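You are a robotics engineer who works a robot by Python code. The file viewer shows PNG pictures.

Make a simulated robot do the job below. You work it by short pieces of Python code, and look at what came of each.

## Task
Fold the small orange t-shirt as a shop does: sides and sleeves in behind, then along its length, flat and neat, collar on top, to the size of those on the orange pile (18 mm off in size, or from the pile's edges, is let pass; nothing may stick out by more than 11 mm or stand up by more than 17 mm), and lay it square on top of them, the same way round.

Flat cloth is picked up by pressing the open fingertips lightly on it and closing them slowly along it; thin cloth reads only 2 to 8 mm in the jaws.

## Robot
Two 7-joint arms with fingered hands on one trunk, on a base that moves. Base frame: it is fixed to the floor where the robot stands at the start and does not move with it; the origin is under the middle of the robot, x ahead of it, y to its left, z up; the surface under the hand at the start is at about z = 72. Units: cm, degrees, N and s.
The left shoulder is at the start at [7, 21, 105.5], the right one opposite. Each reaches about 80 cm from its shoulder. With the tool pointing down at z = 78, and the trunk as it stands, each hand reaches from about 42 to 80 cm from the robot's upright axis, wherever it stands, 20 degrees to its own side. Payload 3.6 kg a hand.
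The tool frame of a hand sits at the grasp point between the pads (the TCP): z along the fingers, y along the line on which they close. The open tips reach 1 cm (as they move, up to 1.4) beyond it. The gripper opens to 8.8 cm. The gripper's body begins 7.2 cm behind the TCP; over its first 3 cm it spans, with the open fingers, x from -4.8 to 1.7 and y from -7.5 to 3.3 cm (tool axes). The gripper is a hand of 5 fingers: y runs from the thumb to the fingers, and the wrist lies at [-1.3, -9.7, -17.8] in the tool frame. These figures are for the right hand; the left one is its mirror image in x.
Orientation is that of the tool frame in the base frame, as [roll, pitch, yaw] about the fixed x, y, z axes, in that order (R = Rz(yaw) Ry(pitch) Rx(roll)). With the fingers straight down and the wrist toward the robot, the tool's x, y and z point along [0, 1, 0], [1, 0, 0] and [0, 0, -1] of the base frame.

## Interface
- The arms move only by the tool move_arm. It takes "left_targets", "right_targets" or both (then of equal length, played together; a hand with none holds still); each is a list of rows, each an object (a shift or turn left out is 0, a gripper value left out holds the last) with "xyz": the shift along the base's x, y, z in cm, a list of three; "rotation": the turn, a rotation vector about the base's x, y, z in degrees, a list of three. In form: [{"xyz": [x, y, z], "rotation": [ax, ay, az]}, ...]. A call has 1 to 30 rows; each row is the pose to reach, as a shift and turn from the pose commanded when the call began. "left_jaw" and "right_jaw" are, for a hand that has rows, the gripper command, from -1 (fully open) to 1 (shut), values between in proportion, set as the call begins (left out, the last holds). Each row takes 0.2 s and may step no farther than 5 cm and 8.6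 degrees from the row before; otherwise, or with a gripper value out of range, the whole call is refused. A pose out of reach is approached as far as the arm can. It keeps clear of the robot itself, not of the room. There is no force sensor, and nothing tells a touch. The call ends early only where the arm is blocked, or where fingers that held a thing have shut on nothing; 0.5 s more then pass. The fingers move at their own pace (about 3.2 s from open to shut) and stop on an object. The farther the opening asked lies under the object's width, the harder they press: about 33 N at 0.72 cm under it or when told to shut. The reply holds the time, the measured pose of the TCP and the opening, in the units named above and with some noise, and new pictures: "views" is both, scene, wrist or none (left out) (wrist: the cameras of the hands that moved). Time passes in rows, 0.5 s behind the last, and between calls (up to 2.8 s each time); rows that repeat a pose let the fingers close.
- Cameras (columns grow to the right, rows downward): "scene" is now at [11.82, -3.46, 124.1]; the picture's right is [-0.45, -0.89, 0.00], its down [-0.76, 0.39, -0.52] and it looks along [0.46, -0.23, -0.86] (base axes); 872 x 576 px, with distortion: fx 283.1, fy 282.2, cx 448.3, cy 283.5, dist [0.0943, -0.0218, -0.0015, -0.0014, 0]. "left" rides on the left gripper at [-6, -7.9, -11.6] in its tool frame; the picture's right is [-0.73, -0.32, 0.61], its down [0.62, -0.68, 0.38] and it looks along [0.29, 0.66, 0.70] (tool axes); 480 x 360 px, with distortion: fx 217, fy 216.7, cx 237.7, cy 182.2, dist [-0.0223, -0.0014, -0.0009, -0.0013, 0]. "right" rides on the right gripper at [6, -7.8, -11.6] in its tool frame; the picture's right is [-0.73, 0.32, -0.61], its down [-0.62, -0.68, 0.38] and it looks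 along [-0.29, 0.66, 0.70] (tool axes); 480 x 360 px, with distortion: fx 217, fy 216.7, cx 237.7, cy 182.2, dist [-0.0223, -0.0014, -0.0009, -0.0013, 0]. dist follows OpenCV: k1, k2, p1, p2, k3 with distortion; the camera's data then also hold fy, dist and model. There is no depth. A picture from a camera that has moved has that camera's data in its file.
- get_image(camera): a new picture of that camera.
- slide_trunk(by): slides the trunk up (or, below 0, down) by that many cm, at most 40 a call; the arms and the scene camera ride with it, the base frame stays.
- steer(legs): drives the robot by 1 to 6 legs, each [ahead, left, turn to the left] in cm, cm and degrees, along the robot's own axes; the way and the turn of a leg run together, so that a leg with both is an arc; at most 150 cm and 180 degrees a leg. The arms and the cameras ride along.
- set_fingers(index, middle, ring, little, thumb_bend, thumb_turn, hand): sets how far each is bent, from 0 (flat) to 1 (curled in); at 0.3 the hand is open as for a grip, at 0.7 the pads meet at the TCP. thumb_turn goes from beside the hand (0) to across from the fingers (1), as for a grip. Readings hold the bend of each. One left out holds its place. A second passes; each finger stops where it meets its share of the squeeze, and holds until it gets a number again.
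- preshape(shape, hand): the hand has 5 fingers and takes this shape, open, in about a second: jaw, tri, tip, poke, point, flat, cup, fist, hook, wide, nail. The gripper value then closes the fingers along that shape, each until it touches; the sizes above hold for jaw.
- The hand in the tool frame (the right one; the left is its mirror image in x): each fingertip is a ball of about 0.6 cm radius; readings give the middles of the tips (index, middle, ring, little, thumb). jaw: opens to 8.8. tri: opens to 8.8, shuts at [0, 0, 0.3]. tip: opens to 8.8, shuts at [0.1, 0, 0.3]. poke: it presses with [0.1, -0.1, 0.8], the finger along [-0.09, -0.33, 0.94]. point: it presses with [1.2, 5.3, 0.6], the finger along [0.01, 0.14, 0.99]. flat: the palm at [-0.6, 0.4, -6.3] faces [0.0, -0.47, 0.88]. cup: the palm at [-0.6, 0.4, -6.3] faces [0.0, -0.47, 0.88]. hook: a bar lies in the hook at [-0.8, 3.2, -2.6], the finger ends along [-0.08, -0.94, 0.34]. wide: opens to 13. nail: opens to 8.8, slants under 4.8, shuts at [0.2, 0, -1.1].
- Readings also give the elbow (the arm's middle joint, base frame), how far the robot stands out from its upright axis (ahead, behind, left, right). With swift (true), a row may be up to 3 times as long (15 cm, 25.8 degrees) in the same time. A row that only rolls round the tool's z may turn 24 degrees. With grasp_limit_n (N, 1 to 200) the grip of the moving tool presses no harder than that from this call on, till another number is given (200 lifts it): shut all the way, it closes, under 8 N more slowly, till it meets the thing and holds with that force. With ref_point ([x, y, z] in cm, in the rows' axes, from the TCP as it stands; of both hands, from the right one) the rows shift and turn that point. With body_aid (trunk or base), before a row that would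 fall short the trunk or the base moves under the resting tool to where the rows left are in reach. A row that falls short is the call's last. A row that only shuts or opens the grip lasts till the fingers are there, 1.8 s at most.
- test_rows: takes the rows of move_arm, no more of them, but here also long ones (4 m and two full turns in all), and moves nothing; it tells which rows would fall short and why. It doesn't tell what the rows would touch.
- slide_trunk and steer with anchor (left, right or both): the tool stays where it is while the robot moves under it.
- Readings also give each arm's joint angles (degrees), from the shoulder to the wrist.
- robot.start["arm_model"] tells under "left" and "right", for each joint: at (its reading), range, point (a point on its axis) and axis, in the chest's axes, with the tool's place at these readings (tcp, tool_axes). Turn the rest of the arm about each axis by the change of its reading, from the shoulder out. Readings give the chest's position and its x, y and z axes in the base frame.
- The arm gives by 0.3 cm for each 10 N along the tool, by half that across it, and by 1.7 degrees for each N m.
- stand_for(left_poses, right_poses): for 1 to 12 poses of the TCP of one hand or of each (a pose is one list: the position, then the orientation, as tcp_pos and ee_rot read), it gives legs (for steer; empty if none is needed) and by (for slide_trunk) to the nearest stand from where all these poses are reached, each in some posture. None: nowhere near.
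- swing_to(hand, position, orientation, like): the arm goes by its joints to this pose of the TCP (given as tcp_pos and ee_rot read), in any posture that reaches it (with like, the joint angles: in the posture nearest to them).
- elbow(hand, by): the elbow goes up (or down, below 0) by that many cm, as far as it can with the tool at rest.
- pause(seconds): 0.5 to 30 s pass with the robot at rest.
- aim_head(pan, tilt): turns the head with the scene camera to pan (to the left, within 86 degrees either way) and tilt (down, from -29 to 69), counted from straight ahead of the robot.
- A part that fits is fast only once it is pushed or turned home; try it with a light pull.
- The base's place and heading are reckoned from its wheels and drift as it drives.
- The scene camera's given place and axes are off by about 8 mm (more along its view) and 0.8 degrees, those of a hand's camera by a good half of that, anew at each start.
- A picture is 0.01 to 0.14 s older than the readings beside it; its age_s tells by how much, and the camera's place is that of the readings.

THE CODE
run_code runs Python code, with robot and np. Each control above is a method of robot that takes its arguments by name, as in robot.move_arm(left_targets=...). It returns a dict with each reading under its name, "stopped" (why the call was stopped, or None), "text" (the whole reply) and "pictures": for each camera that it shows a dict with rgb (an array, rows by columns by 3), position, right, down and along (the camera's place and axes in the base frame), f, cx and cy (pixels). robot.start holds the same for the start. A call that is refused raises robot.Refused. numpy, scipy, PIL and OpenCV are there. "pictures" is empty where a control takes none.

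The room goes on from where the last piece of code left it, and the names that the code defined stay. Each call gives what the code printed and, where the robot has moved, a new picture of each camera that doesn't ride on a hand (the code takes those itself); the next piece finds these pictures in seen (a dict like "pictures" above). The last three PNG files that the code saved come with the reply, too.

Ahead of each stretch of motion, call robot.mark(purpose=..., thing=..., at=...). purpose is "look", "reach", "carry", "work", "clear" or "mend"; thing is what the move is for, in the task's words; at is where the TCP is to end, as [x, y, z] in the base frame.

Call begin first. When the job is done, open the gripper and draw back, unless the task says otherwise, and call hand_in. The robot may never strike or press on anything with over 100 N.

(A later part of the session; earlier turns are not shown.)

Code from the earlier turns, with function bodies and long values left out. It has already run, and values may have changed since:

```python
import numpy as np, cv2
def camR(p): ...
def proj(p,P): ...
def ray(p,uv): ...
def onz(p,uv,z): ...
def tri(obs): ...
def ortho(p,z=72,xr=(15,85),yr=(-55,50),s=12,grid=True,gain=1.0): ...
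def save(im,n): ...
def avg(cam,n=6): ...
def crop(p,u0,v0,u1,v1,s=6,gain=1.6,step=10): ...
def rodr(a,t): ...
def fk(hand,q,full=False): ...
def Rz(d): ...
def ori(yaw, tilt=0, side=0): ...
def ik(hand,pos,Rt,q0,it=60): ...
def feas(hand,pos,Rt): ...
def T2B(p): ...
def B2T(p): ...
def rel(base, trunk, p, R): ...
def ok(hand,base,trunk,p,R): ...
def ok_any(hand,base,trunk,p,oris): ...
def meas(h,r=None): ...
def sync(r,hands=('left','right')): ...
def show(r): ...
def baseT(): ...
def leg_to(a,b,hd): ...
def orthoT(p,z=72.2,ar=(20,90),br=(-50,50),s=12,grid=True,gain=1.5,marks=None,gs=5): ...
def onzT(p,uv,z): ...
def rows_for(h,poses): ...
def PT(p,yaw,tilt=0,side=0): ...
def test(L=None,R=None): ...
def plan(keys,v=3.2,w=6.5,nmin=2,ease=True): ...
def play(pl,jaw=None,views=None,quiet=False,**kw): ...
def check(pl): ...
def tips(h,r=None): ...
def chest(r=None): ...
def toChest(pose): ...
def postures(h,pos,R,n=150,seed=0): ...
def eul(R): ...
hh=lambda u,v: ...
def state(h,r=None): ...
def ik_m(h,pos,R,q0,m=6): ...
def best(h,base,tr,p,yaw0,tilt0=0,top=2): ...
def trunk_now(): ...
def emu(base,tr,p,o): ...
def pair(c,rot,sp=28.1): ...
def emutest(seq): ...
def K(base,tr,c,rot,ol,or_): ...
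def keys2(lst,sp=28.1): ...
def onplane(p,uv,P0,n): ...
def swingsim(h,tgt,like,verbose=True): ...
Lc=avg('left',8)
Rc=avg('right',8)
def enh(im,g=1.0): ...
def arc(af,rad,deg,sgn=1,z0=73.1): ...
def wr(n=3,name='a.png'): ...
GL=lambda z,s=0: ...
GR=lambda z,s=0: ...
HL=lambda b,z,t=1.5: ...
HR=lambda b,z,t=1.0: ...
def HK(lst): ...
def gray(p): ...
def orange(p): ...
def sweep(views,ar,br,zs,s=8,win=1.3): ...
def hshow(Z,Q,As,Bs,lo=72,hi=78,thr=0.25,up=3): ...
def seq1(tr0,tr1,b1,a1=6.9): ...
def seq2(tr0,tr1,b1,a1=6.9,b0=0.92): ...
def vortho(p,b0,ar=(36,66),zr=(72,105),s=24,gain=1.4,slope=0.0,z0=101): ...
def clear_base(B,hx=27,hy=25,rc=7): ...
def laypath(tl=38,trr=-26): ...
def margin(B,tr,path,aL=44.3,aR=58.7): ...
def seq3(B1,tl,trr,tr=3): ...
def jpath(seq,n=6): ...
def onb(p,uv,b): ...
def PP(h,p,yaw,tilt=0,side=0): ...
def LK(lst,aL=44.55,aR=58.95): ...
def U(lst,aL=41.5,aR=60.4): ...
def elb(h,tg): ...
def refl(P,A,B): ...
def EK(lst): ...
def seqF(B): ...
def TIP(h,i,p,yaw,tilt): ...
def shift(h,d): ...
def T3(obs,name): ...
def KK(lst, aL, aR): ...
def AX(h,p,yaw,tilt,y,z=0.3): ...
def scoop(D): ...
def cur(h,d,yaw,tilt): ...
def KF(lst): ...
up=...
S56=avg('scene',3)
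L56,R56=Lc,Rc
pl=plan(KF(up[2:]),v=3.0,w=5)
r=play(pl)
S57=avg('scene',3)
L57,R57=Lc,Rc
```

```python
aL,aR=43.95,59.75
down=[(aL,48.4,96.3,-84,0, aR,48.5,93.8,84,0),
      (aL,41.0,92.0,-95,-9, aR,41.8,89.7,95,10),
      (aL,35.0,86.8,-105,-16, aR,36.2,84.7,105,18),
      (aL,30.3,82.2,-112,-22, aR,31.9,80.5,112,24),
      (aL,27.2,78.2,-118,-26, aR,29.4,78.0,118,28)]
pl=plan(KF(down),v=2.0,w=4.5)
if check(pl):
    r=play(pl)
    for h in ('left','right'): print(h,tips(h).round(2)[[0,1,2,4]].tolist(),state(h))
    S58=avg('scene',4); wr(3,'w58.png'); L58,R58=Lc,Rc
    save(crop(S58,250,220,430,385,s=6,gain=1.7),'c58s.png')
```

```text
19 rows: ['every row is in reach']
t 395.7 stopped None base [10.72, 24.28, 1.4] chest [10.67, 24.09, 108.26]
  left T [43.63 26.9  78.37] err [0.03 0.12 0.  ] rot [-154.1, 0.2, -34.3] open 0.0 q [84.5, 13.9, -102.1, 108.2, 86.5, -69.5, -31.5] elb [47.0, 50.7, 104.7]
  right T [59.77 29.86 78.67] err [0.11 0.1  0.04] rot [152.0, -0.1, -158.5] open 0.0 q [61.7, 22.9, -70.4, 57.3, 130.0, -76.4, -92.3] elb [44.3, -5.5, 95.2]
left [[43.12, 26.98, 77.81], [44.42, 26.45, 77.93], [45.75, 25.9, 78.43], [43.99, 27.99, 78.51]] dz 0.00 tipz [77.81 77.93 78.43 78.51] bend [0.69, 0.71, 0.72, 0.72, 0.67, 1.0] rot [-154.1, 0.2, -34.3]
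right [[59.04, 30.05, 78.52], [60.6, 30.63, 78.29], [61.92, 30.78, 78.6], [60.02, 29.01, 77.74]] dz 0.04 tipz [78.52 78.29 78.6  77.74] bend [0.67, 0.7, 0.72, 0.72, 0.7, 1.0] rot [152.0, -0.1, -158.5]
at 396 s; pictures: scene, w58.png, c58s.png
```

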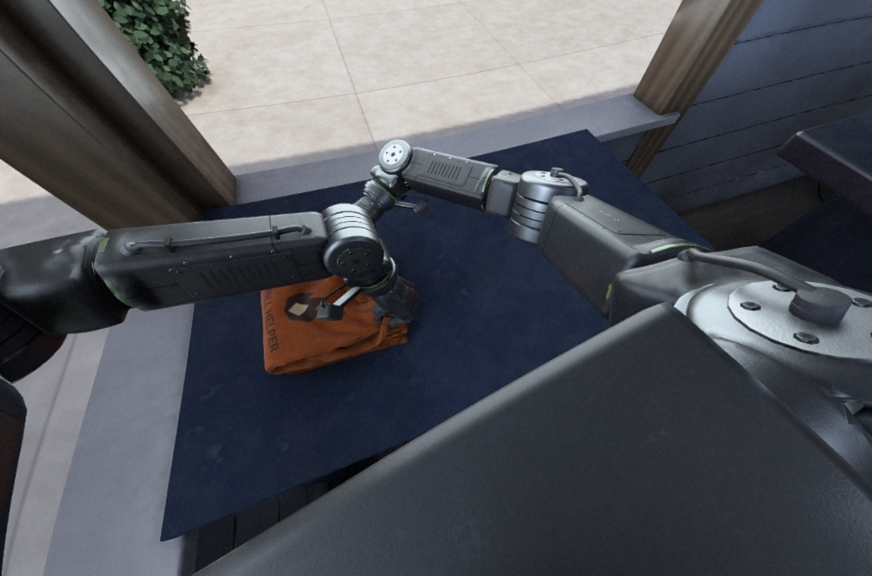

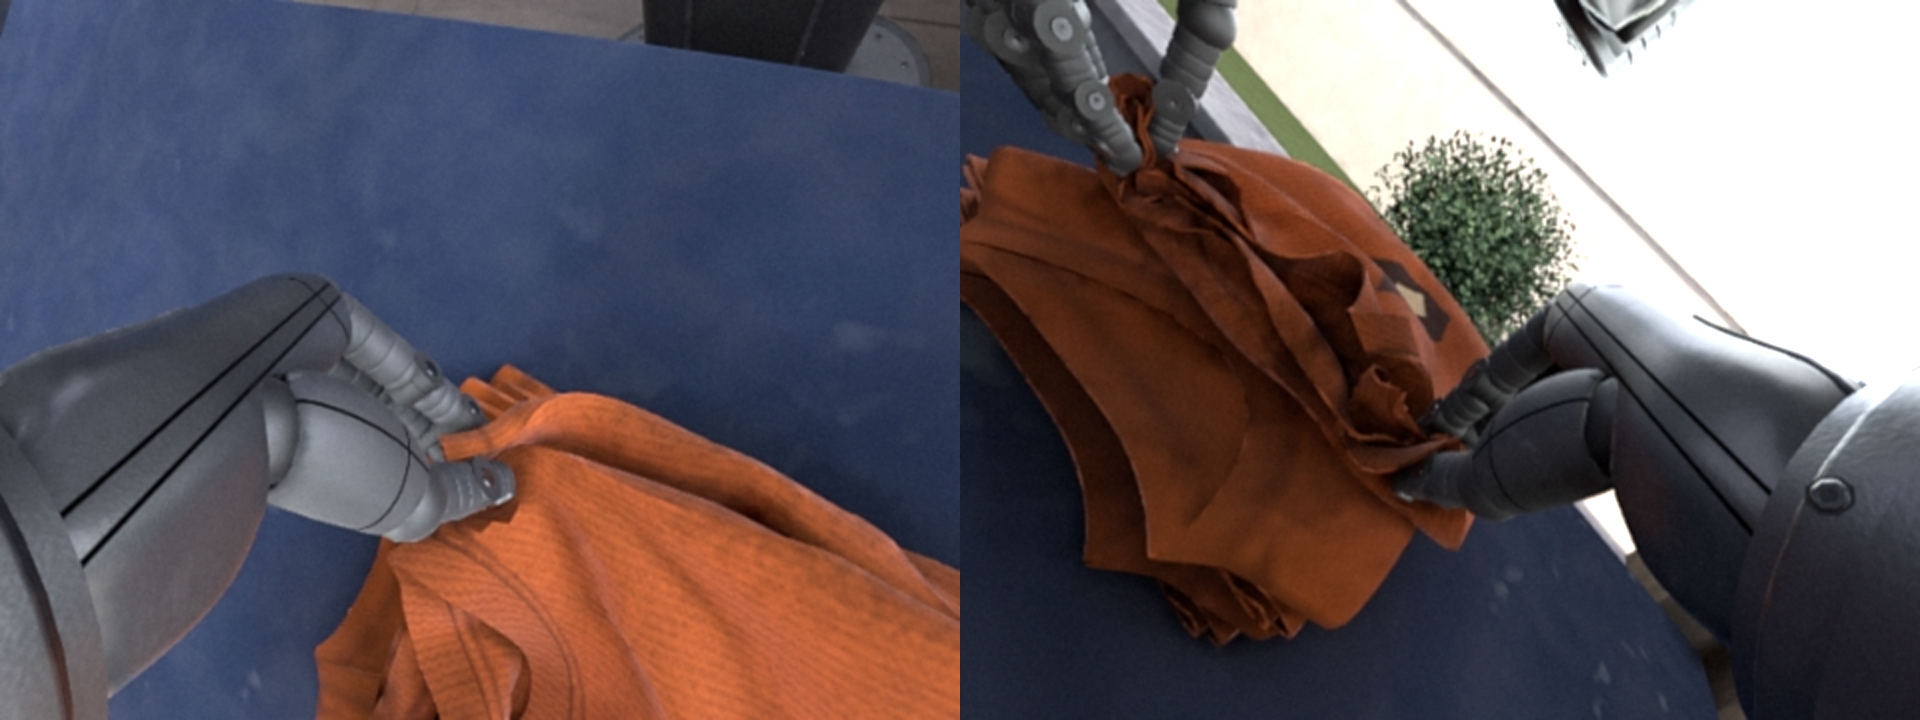

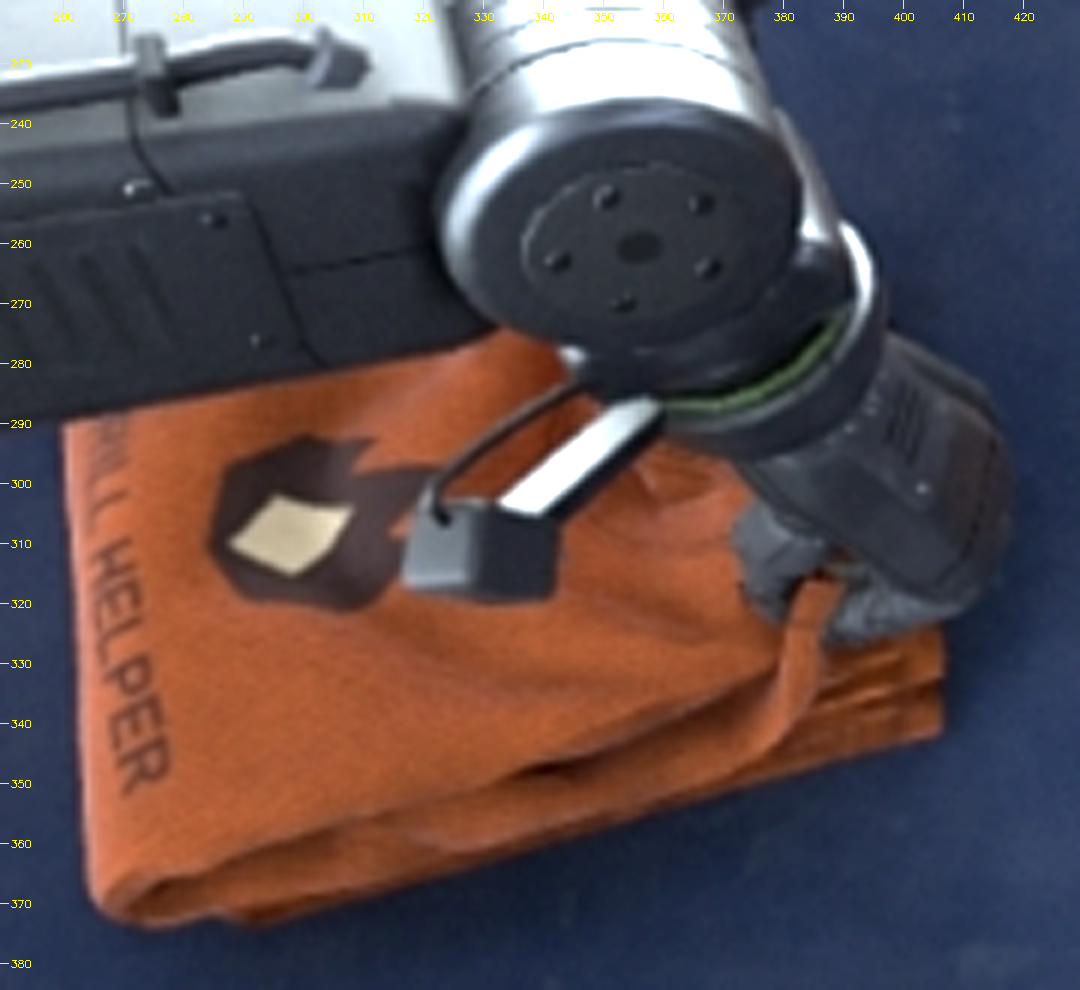

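```python
PILE=[(42.2,24.3),(42.2,46.3),(43.5,47.2),(61.0,47.3),(61.6,46),(62.7,27),(62.3,25),(58.0,22.4),(47.3,22.2)]
def ov(p,z,ar=(37,67),br=(18,53),s=24,gain=1.5):
    im=orthoT(p,z,ar,br,s=s,gain=gain)
    pts=np.array([[(br[1]-b)*s,(ar[1]-a)*s] for a,b in PILE]).round().astype(np.int32)
    cv2.polylines(im,[pts],True,(0,255,0),1); return im
save(np.hstack([ov(S58,76.8),ov(L58,76.3)]),'o58.png')
for k,uv in {'fold near':(265,366),'fold mid':(261,300),'loop bottom':(275,373),'hem side':(340,360),'hem side2':(375,346),'top side':(340,347),'top side2':(300,359)}.items():
    print(k,[onzT(S58,uv,z)[0][:2].round(1).tolist() for z in (75.2,76,77,78)])
for k,uv in {'hem bulge':(295,196),'hem bulge2':(370,226),'hem bulge3':(440,268),'top side':(300,232),'top side2':(400,270),'pile corner':(253,183)}.items():
    print(k,[onzT(L58,uv,z)[0][:2].round(1).tolist() for z in (72.5,75.2,76,77,78)])
print(B2T(L58['position']),B2T(R58['position']))
save(crop(R58,40,20,280,300,s=4,gain=2.2),'c58r.png')
```

```text
fold near [[43.7, 49.0], [43.4, 48.6], [42.9, 48.1], [42.5, 47.6]]
fold mid [[57.8, 49.5], [57.2, 49.1], [56.4, 48.6], [55.7, 48.1]]
loop bottom [[41.9, 47.4], [41.6, 47.0], [41.1, 46.6], [40.7, 46.1]]
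hem side [[40.4, 36.8], [40.1, 36.6], [39.7, 36.4], [39.3, 36.1]]
hem side2 [[40.8, 30.5], [40.5, 30.4], [40.1, 30.2], [39.7, 30.1]]
top side [[42.8, 36.5], [42.5, 36.3], [42.0, 36.1], [41.6, 35.8]]
top side2 [[43.0, 43.4], [42.6, 43.0], [42.2, 42.7], [41.7, 42.3]]
hem bulge [[40.9, 28.7], [40.7, 29.1], [40.6, 29.2], [40.5, 29.3], [40.4, 29.5]]
hem bulge2 [[40.6, 35.0], [40.4, 34.5], [40.4, 34.3], [40.3, 34.2], [40.2, 34.0]]
hem bulge3 [[41.3, 40.1], [41.0, 38.9], [40.9, 38.6], [40.8, 38.1], [40.7, 37.7]]
top side [[43.6, 30.4], [43.0, 30.5], [42.8, 30.6], [42.6, 30.6], [42.4, 30.7]]
top side2 [[42.7, 38.0], [42.2, 37.1], [42.1, 36.9], [41.9, 36.5], [41.7, 36.2]]
pile corner [[41.4, 24.6], [41.1, 25.5], [41.0, 25.8], [40.9, 26.1], [40.8, 26.5]]
[39.37 31.45 92.3 ] [60.36 16.09 85.31]
at 396 s; pictures: o58.png, c58r.png
```

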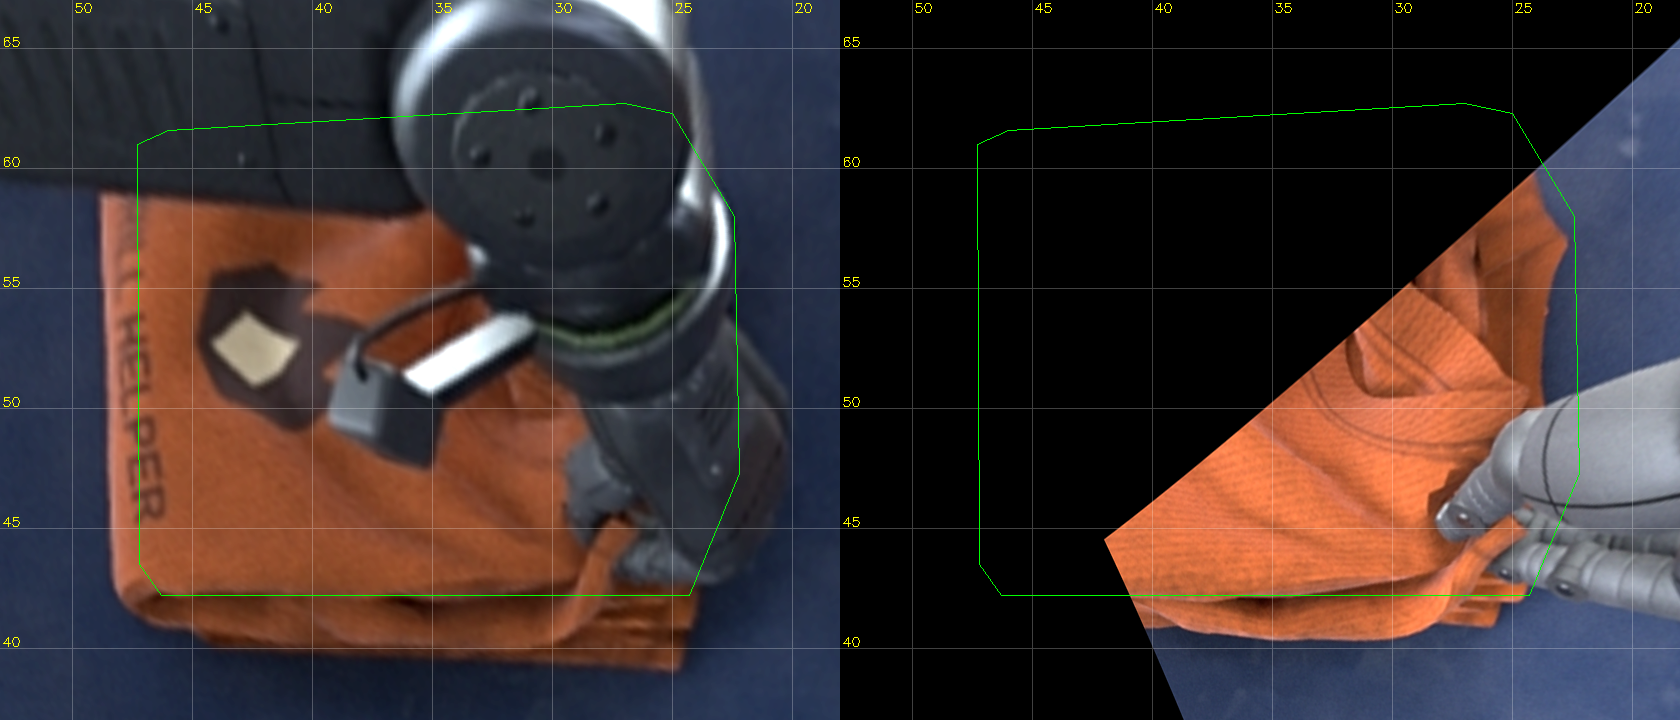

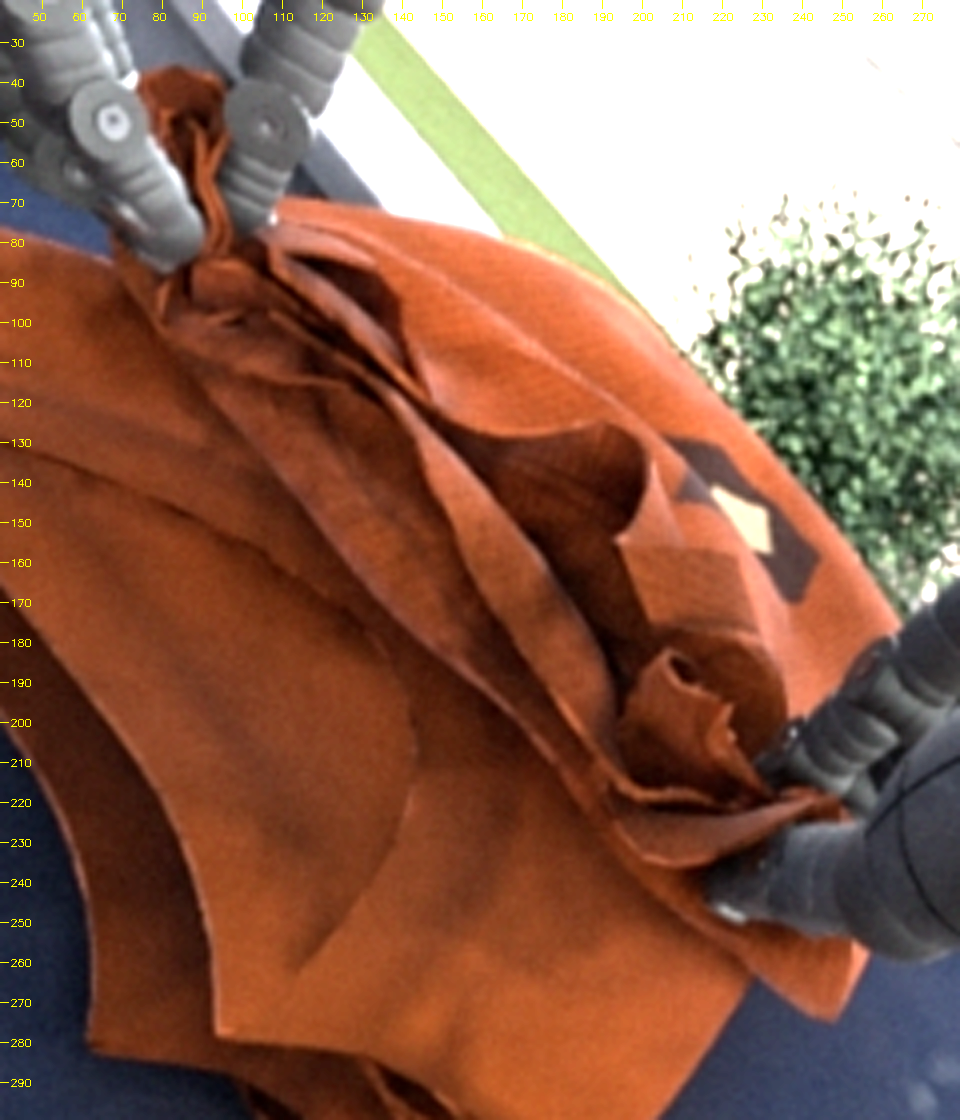

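```python
for k,uv in {'far bulge':(248,275),'far bulge top':(255,255),'pile far side':(226,266),'pile far side2':(205,295),'pile far corner':(186,313),'hem mid':(165,193),'collar top':(193,127),'collar tip?':(194,154),'flap tab':(207,183)}.items():
    print(k,[onzT(R58,uv,z)[0][:2].round(1).tolist() for z in (74.5,75.3,76,77,78,79,80)])
save(np.hstack([vortho(R58,29,ar=(38,68),zr=(71,84),s=30,gain=2.2),vortho(R58,31,ar=(38,68),zr=(71,84),s=30,gain=2.2)]),'v58.png')
save(crop(L58,170,170,400,360,s=5,gain=1.6),'c58l.png')
```

```text
far bulge [[64.0, 33.9], [63.7, 32.6], [63.5, 31.5], [63.1, 29.8], [62.8, 28.2], [62.5, 26.5], [62.1, 24.9]]
far bulge top [[63.5, 37.5], [63.2, 35.9], [63.0, 34.5], [62.7, 32.6], [62.5, 30.6], [62.2, 28.6], [61.9, 26.6]]
pile far side [[61.9, 32.1], [61.8, 30.9], [61.7, 29.9], [61.6, 28.4], [61.4, 26.9], [61.3, 25.4], [61.1, 24.0]]
pile far side2 [[62.2, 28.2], [62.0, 27.3], [61.9, 26.5], [61.8, 25.4], [61.6, 24.2], [61.4, 23.1], [61.3, 22.0]]
pile far corner [[62.0, 26.1], [61.9, 25.3], [61.8, 24.7], [61.6, 23.8], [61.5, 22.8], [61.3, 21.9], [61.2, 21.0]]
hem mid [[53.8, 31.6], [54.3, 30.5], [54.7, 29.5], [55.3, 28.0], [55.9, 26.6], [56.5, 25.2], [57.1, 23.7]]
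collar top [[41.4, 50.3], [42.8, 47.8], [44.0, 45.6], [45.8, 42.4], [47.6, 39.2], [49.3, 36.1], [51.1, 32.9]]
collar tip? [[48.5, 42.5], [49.4, 40.6], [50.1, 38.9], [51.2, 36.4], [52.3, 34.0], [53.4, 31.5], [54.5, 29.1]]
flap tab [[53.5, 39.7], [54.0, 38.0], [54.5, 36.5], [55.1, 34.3], [55.7, 32.1], [56.4, 29.9], [57.0, 27.7]]
at 396 s; pictures: v58.png, c58l.png
```

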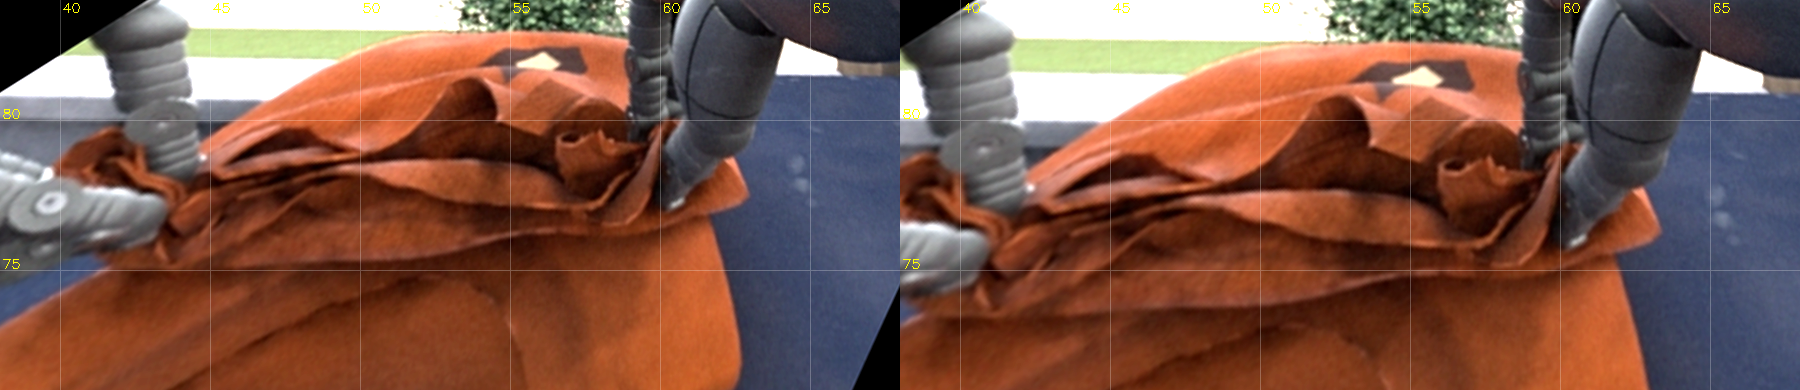

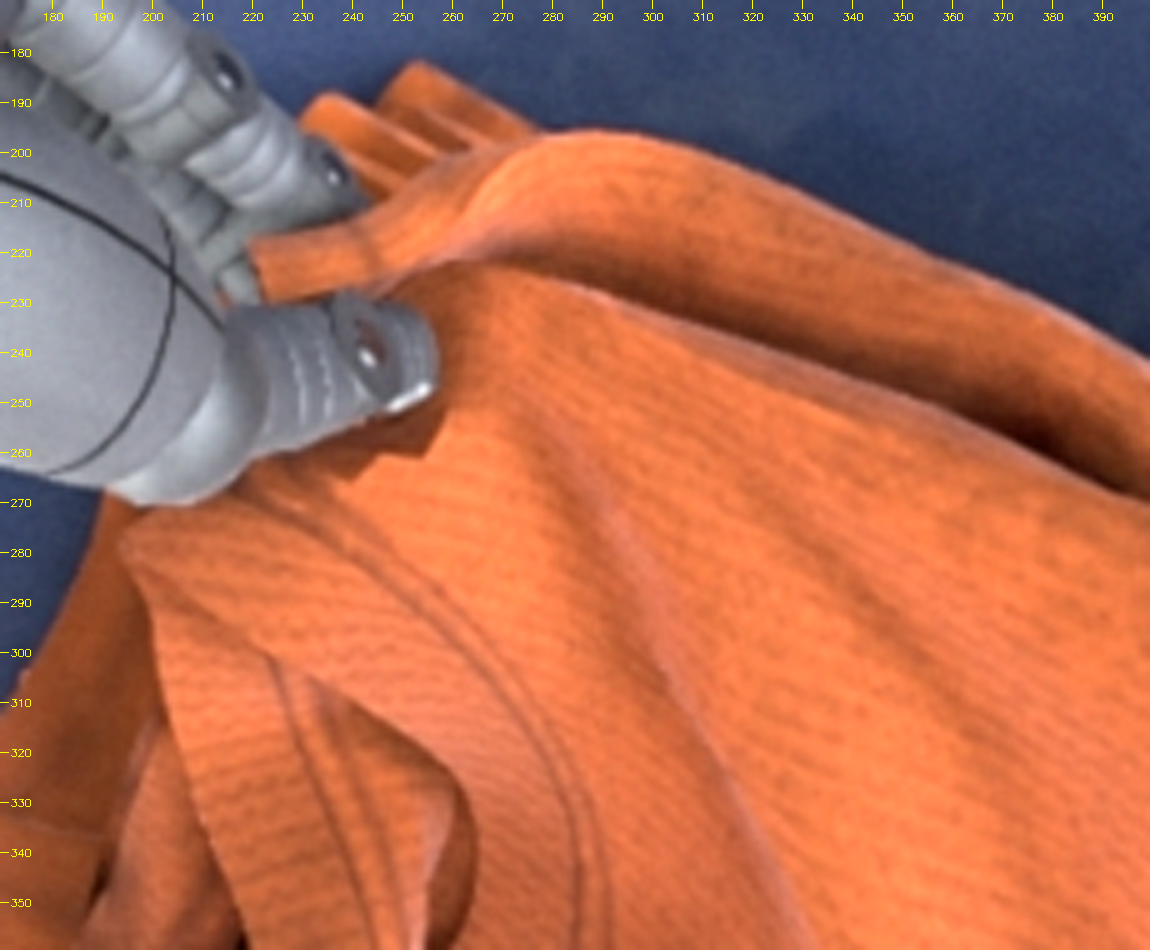

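```python
print([(j.get('range')) for j in robot.start['arm_model']['right']['joints']] if isinstance(robot.start['arm_model']['right'],dict) and 'joints' in robot.start['arm_model']['right'] else robot.start['arm_model']['right'])
def tst(h,keys):
    pl=plan({h:keys},v=1.5,w=5); n=len(pl[h])
    r=robot.test_rows(**{h+'_targets':rows_for(h,pl[h][:30])}); return r['text'].split('\n')[0][:150] if 'every row' not in r['text'] else 'ok'
for y,t,s in [(135,28,0),(135,15,0),(144,15,0),(144,5,0),(144,15,15),(144,15,-15),(144,25,20),(144,25,-20),(150,10,15),(150,10,-15)]:
    print('R',y,t,s,tst('right',[PP('right',[59.6,27.9,77.6],y,t,s)]))
for y,t,s in [(-144,-26,0),(-150,-26,0),(-144,-15,0)]:
    print('L',y,t,s,tst('left',[PP('left',[44.2,26.1,77.6],y,t,s)]))
```

```text
{'at': [18.78, 126.39, -11.82, 132.97, 98.05, -43.71, 41.72], 'range': [[-66.0, 170.0], [-23.0, 147.0], [-147.0, 147.0], [2.0, 144.0], [-164.0, 164.0], [-81.0, 81.0], [-172.0, 172.0]], 'point': [[6.77, -14.11, 0.05], [6.77, -20.91, 0.05], [5.0, -28.31, 5.23], [3.72, -45.93, 17.77], [13.15, -43.61, 16.82], [29.94, -34.51, 11.57], [33.26, -34.51, 7.18]], 'axis': [[0.0, -1.0, 0.0012], [-0.946, -0.0004, -0.3241], [-0.1923, -0.8043, 0.5622], [-0.0616, 0.5817, 0.8111], [0.8477, 0.4594, -0.2651], [0.5303, -0.7461, 0.4026], [0.6039, -0.001, -0.7971]], 'slides': [False, False, False, False, False, False, False], 'tcp': [39.67, -33.27, -6.19], 'tool_axes': [[0.0003, 1.0, -0.001], [1.0, -0.0003, 0.0026], [0.0026, -0.001, -1.0]]}
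R 135 28 0 right hand would fall short: row 4, 5, 6 (row 4: joint 5, 6 at its end (1 is at the shoulder); short by 0.3 cm and 4.0 degrees; no clear posture reach
R 135 15 0 ok
R 144 15 0 right hand would fall short: row 6, 7, 8 (row 6: joint 5, 6 at its end (1 is at the shoulder); short by 0.3 cm and 5.0 degrees; no clear posture reach
R 144 5 0 ok
R 144 15 15 right hand would fall short: row 5, 6, 7, 8, 9 (row 5: joint 5, 6 at its end (1 is at the shoulder); short by 0.3 cm and 6.0 degrees; no clear posture
R 144 15 -15 ok
R 144 25 20 right hand would fall short: row 4, 5, 6, 7, 8, 9 (row 4: joint 5, 6 at its end (1 is at the shoulder); short by 0.3 cm and 5.0 degrees; no clear post
R 144 25 -20 right hand would fall short: row 8, 9 (row 8: joint 5, 6 at its end (1 is at the shoulder); short by 0.3 cm and 4.0 degrees; no clear posture reaches 
R 150 10 15 right hand would fall short: row 5, 6, 7, 8, 9, 10, 11 (row 5: joint 5, 6 at its end (1 is at the shoulder); short by 0.2 cm and 4.0 degrees; no clear
R 150 10 -15 ok
L -144 -26 0 ok
L -150 -26 0 ok
L -144 -15 0 ok
at 398 s; pictures: scene
```

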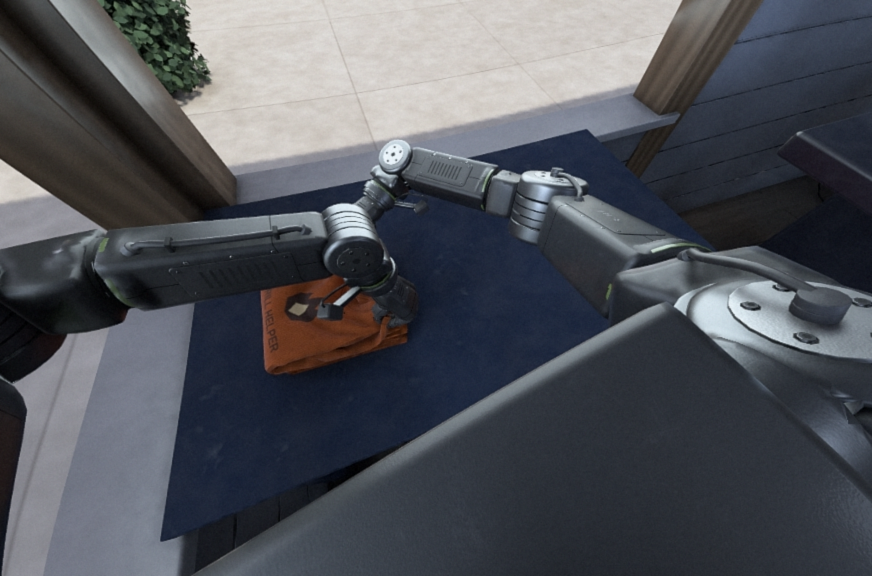

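```python
keys={'left':[PP('left',[44.1,31.3,83.6],-136,-22,-4),PP('left',[44.2,28.8,80.5],-146,-24,-8),PP('left',[44.25,26.3,77.6],-146,-24,-10)],
      'right':[PP('right',[59.65,33.0,82.9],133,15,-10),PP('right',[59.6,30.6,80.1],143,13,-15),PP('right',[59.55,28.0,77.5],144,14,-15)]}
pl=plan(keys,v=1.6,w=4.5)
if check(pl):
    r=play(pl)
    for h in ('left','right'): print(h,tips(h).round(2)[[0,1,2,4]].tolist(),state(h))
    S59=avg('scene',4); wr(3,'w59.png'); L59,R59=Lc,Rc
    save(crop(S59,250,220,430,385,s=6,gain=1.7),'c59s.png')
    save(np.hstack([ov(S59,76.8,s=20),ov(L59,76.3,s=20),ov(R59,76.3,s=20,gain=2)]),'o59.png')
```

```text
12 rows: ['every row is in reach']
t 401.1 stopped None base [10.72, 24.28, 1.4] chest [10.66, 24.13, 108.32]
  left T [43.77 26.3  77.82] err [0.01 0.24 0.02] rot [-156.0, 10.0, -62.4] open 0.0 q [93.2, 2.7, -112.8, 96.6, 107.7, -70.2, -65.7] elb [47.6, 44.8, 108.9]
  right T [59.17 28.39 78.11] err [0.05 0.14 0.07] rot [166.1, 15.1, -132.3] open 0.0 q [73.6, 22.6, -89.7, 59.4, 133.4, -79.3, -117.4] elb [46.3, -5.1, 100.0]
left [[43.29, 26.68, 77.36], [44.19, 25.59, 77.23], [45.15, 24.44, 77.47], [44.66, 27.2, 78.01]] dz 0.02 tipz [77.36 77.23 77.47 78.01] bend [0.69, 0.71, 0.72, 0.72, 0.67, 1.0] rot [-156.0, 10.0, -62.4]
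right [[58.66, 28.38, 77.72], [59.79, 29.42, 77.91], [60.66, 30.1, 78.7], [59.97, 27.71, 77.39]] dz 0.07 tipz [77.72 77.91 78.7  77.39] bend [0.67, 0.71, 0.72, 0.72, 0.7, 1.0] rot [166.1, 15.1, -132.3]
at 401 s; pictures: scene, w59.png, c59s.png
```

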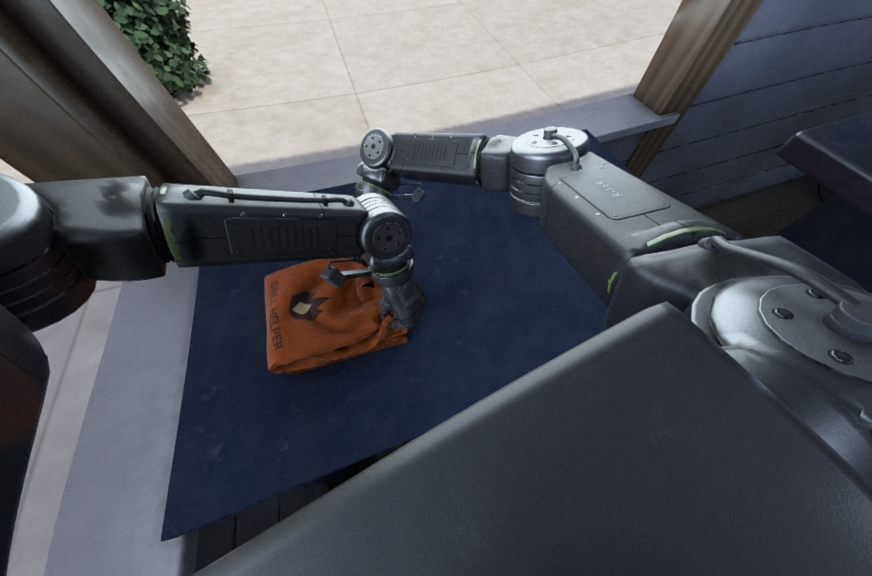

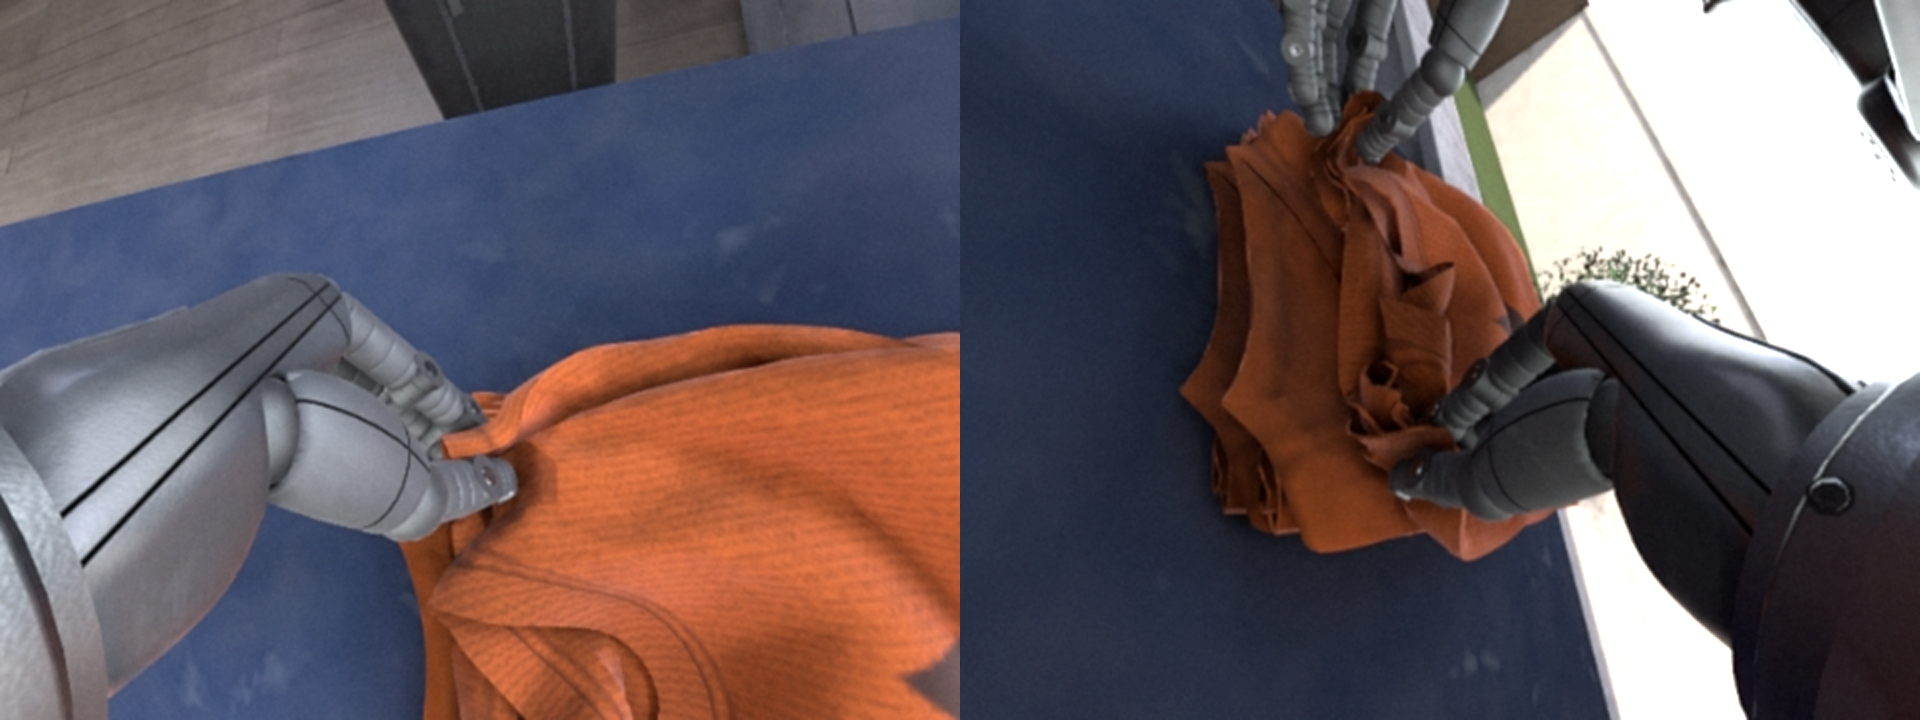

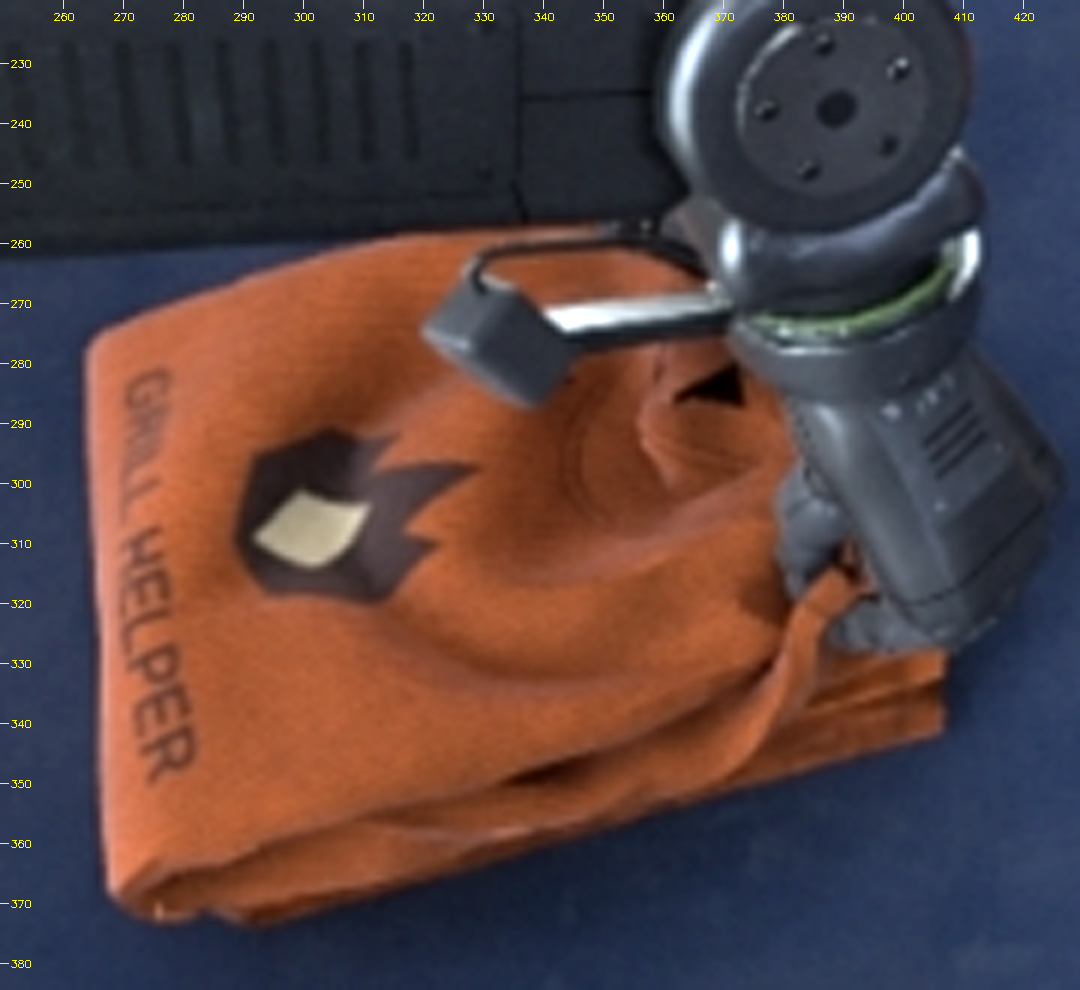

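```python
save(np.hstack([ov(S59,77.0,s=20),ov(L59,76.3,s=20),ov(R59,76.3,s=20,gain=2)]),'o59b.png')
save(crop(R59,100,30,320,290,s=4,gain=2.2),'c59r.png')
for k,uv in {'far bulge':(253,280),'far bulge2':(290,258),'pile far side':(225,267),'pile far corner':(180,276)}.items():
    print(k,[onzT(R59,uv,z)[0][:2].round(1).tolist() for z in (74.5,75.3,76,77,78)])
for k,uv in {'hem bulge':(292,175),'hem bulge2':(385,162),'hem bulge3':(445,168),'top side':(300,204),'top side2':(400,180),'top3':(475,175)}.items():
    print(k,[onzT(L59,uv,z)[0][:2].round(1).tolist() for z in (75.2,76,77,78)])
print(B2T(L59['position']),B2T(R59['position']))
```

```text
far bulge [[63.1, 36.1], [63.1, 34.7], [63.1, 33.4], [63.0, 31.5], [63.0, 29.7]]
far bulge2 [[61.2, 48.8], [61.3, 46.4], [61.4, 44.3], [61.6, 41.4], [61.7, 38.4]]
pile far side [[61.7, 31.7], [61.7, 30.5], [61.8, 29.5], [61.9, 28.1], [62.0, 26.6]]
pile far corner [[62.0, 26.5], [62.0, 25.7], [62.1, 25.0], [62.2, 24.1], [62.2, 23.1]]
hem bulge [[40.1, 29.9], [40.3, 29.9], [40.5, 29.9], [40.7, 30.0]]
hem bulge2 [[39.6, 36.4], [39.8, 36.2], [40.1, 35.8], [40.3, 35.5]]
hem bulge3 [[40.4, 40.0], [40.5, 39.5], [40.7, 39.0], [40.9, 38.4]]
top side [[42.4, 30.3], [42.5, 30.3], [42.6, 30.3], [42.6, 30.4]]
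top side2 [[41.0, 37.2], [41.1, 36.9], [41.3, 36.5], [41.5, 36.1]]
top3 [[41.0, 41.6], [41.1, 41.1], [41.3, 40.4], [41.4, 39.8]]
[43.85 30.55 92.5 ] [62.85 15.57 85.65]
at 401 s; pictures: c59r.png
```

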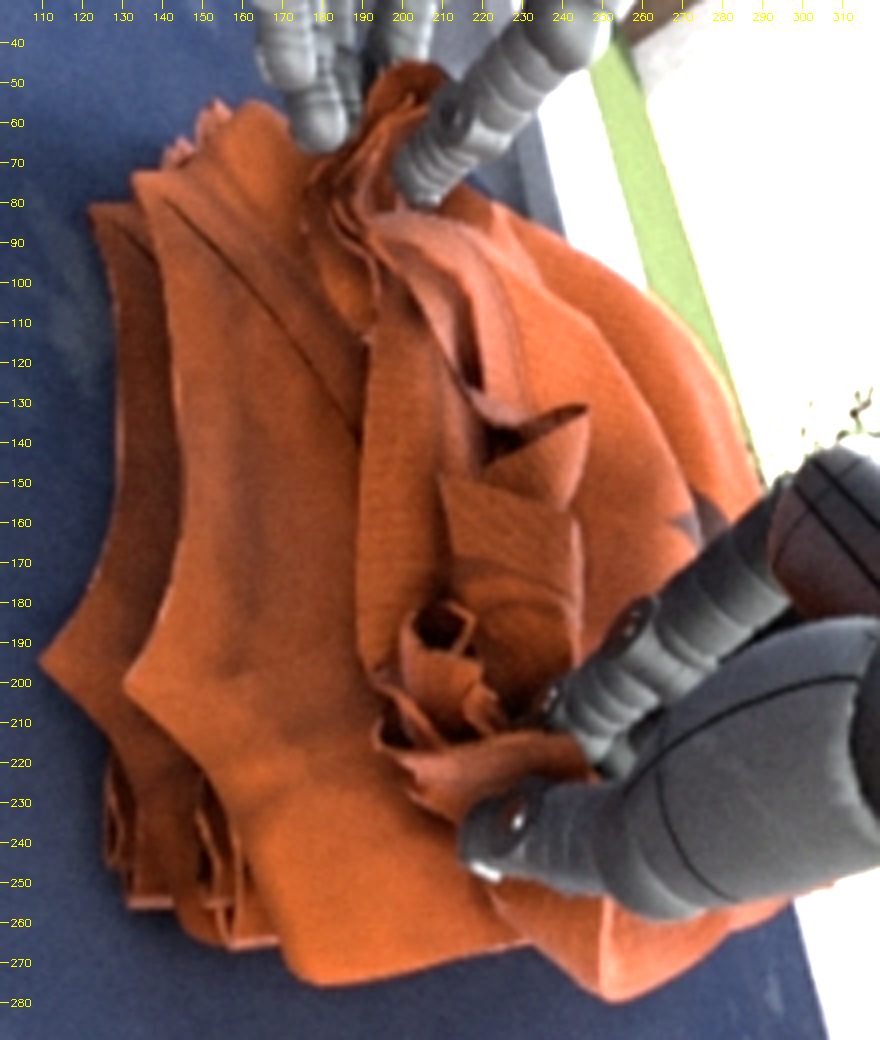

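View /workdir/runs/start0/o59b.png

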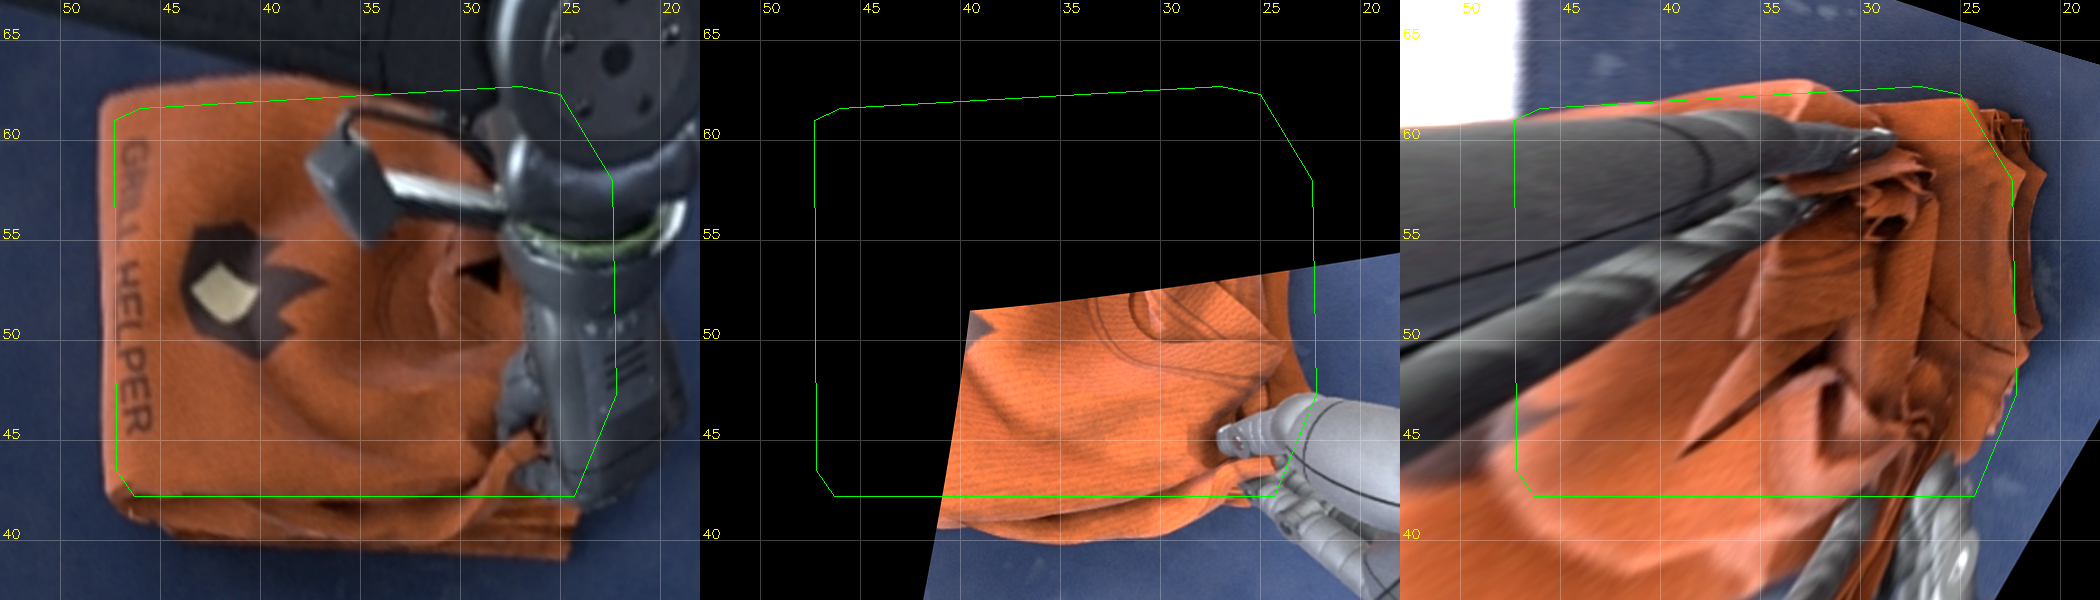

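```python
robot.mark(purpose='work',thing='shoulders of the small orange t-shirt',at=list(T2B([41.5,25.5,78])))
def AXs(h,p,yaw,tilt,side,y,z=0.3,x=0):
    P,R=PT(p,yaw,tilt,side); return P-R@np.array([x,y,z]),R
JL=[44.6,26.8,77.6]; JR=[59.0,28.5,77.5]
Ds=[2.0,2.5,3.0,3.4,3.6,3.6]; f=np.array([.2,.4,.6,.8,.95,1])
pl={'left':[AXs('left',np.array([44.66,27.0,77.95])*(1-u)+np.array(JL)*u,-146,-24+26*u,-10+4*u,-1.15-(D-1.6)*0.33) for D,u in zip(Ds,f)],
    'right':[AXs('right',np.array([59.05,28.6,77.75])*(1-u)+np.array(JR)*u,144,14-16*u,-15+8*u,0.3+(D-1.6)*0.75) for D,u in zip(Ds,f)]}
if check(pl):
    r=play(pl,jaw=0.45)
    for h in ('left','right'): print(h,tips(h).round(2)[[0,1,2,4]].tolist(),state(h))
    S60=avg('scene',4); wr(3,'w60.png'); L60,R60=Lc,Rc
    save(crop(S60,250,220,430,385,s=6,gain=1.7),'c60s.png')
    save(np.hstack([crop(L60,160,140,380,360,s=4,gain=1.6),crop(R60,100,60,320,280,s=4,gain=2.2)]),'c60.png')
```

```text
6 rows: ['every row is in reach']
t 403.1 stopped None base [10.72, 24.28, 1.4] chest [10.68, 24.11, 108.23]
  left T [43.18 25.98 77.94] err [ 0.07  0.21 -0.02] rot [177.9, 6.0, -62.3] open 2.02 q [82.6, 12.1, -104.3, 88.7, 123.9, -73.1, -85.2] elb [47.0, 49.7, 103.6]
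  right T [60.51 27.56 77.94] err [0.11 0.13 0.08] rot [-178.2, 7.0, -132.5] open 2.0 q [80.1, 21.4, -96.1, 65.0, 122.3, -74.7, -102.9] elb [47.1, -4.5, 102.8]
left [[41.93, 25.79, 77.84], [42.46, 24.4, 77.62], [43.48, 23.4, 77.71], [43.83, 26.51, 77.92]] dz -0.02 tipz [77.84 77.62 77.71 77.92] bend [0.66, 0.64, 0.65, 0.65, 0.63, 1.0] rot [177.9, 6.0, -62.3]
right [[58.88, 28.2, 77.56], [59.9, 29.25, 77.78], [60.68, 30.24, 78.19], [61.01, 27.03, 77.89]] dz 0.08 tipz [77.56 77.78 78.19 77.89] bend [0.6, 0.63, 0.63, 0.63, 0.65, 1.0] rot [-178.2, 7.0, -132.5]
at 403 s; pictures: scene, w60.png, c60s.png, c60.png
```

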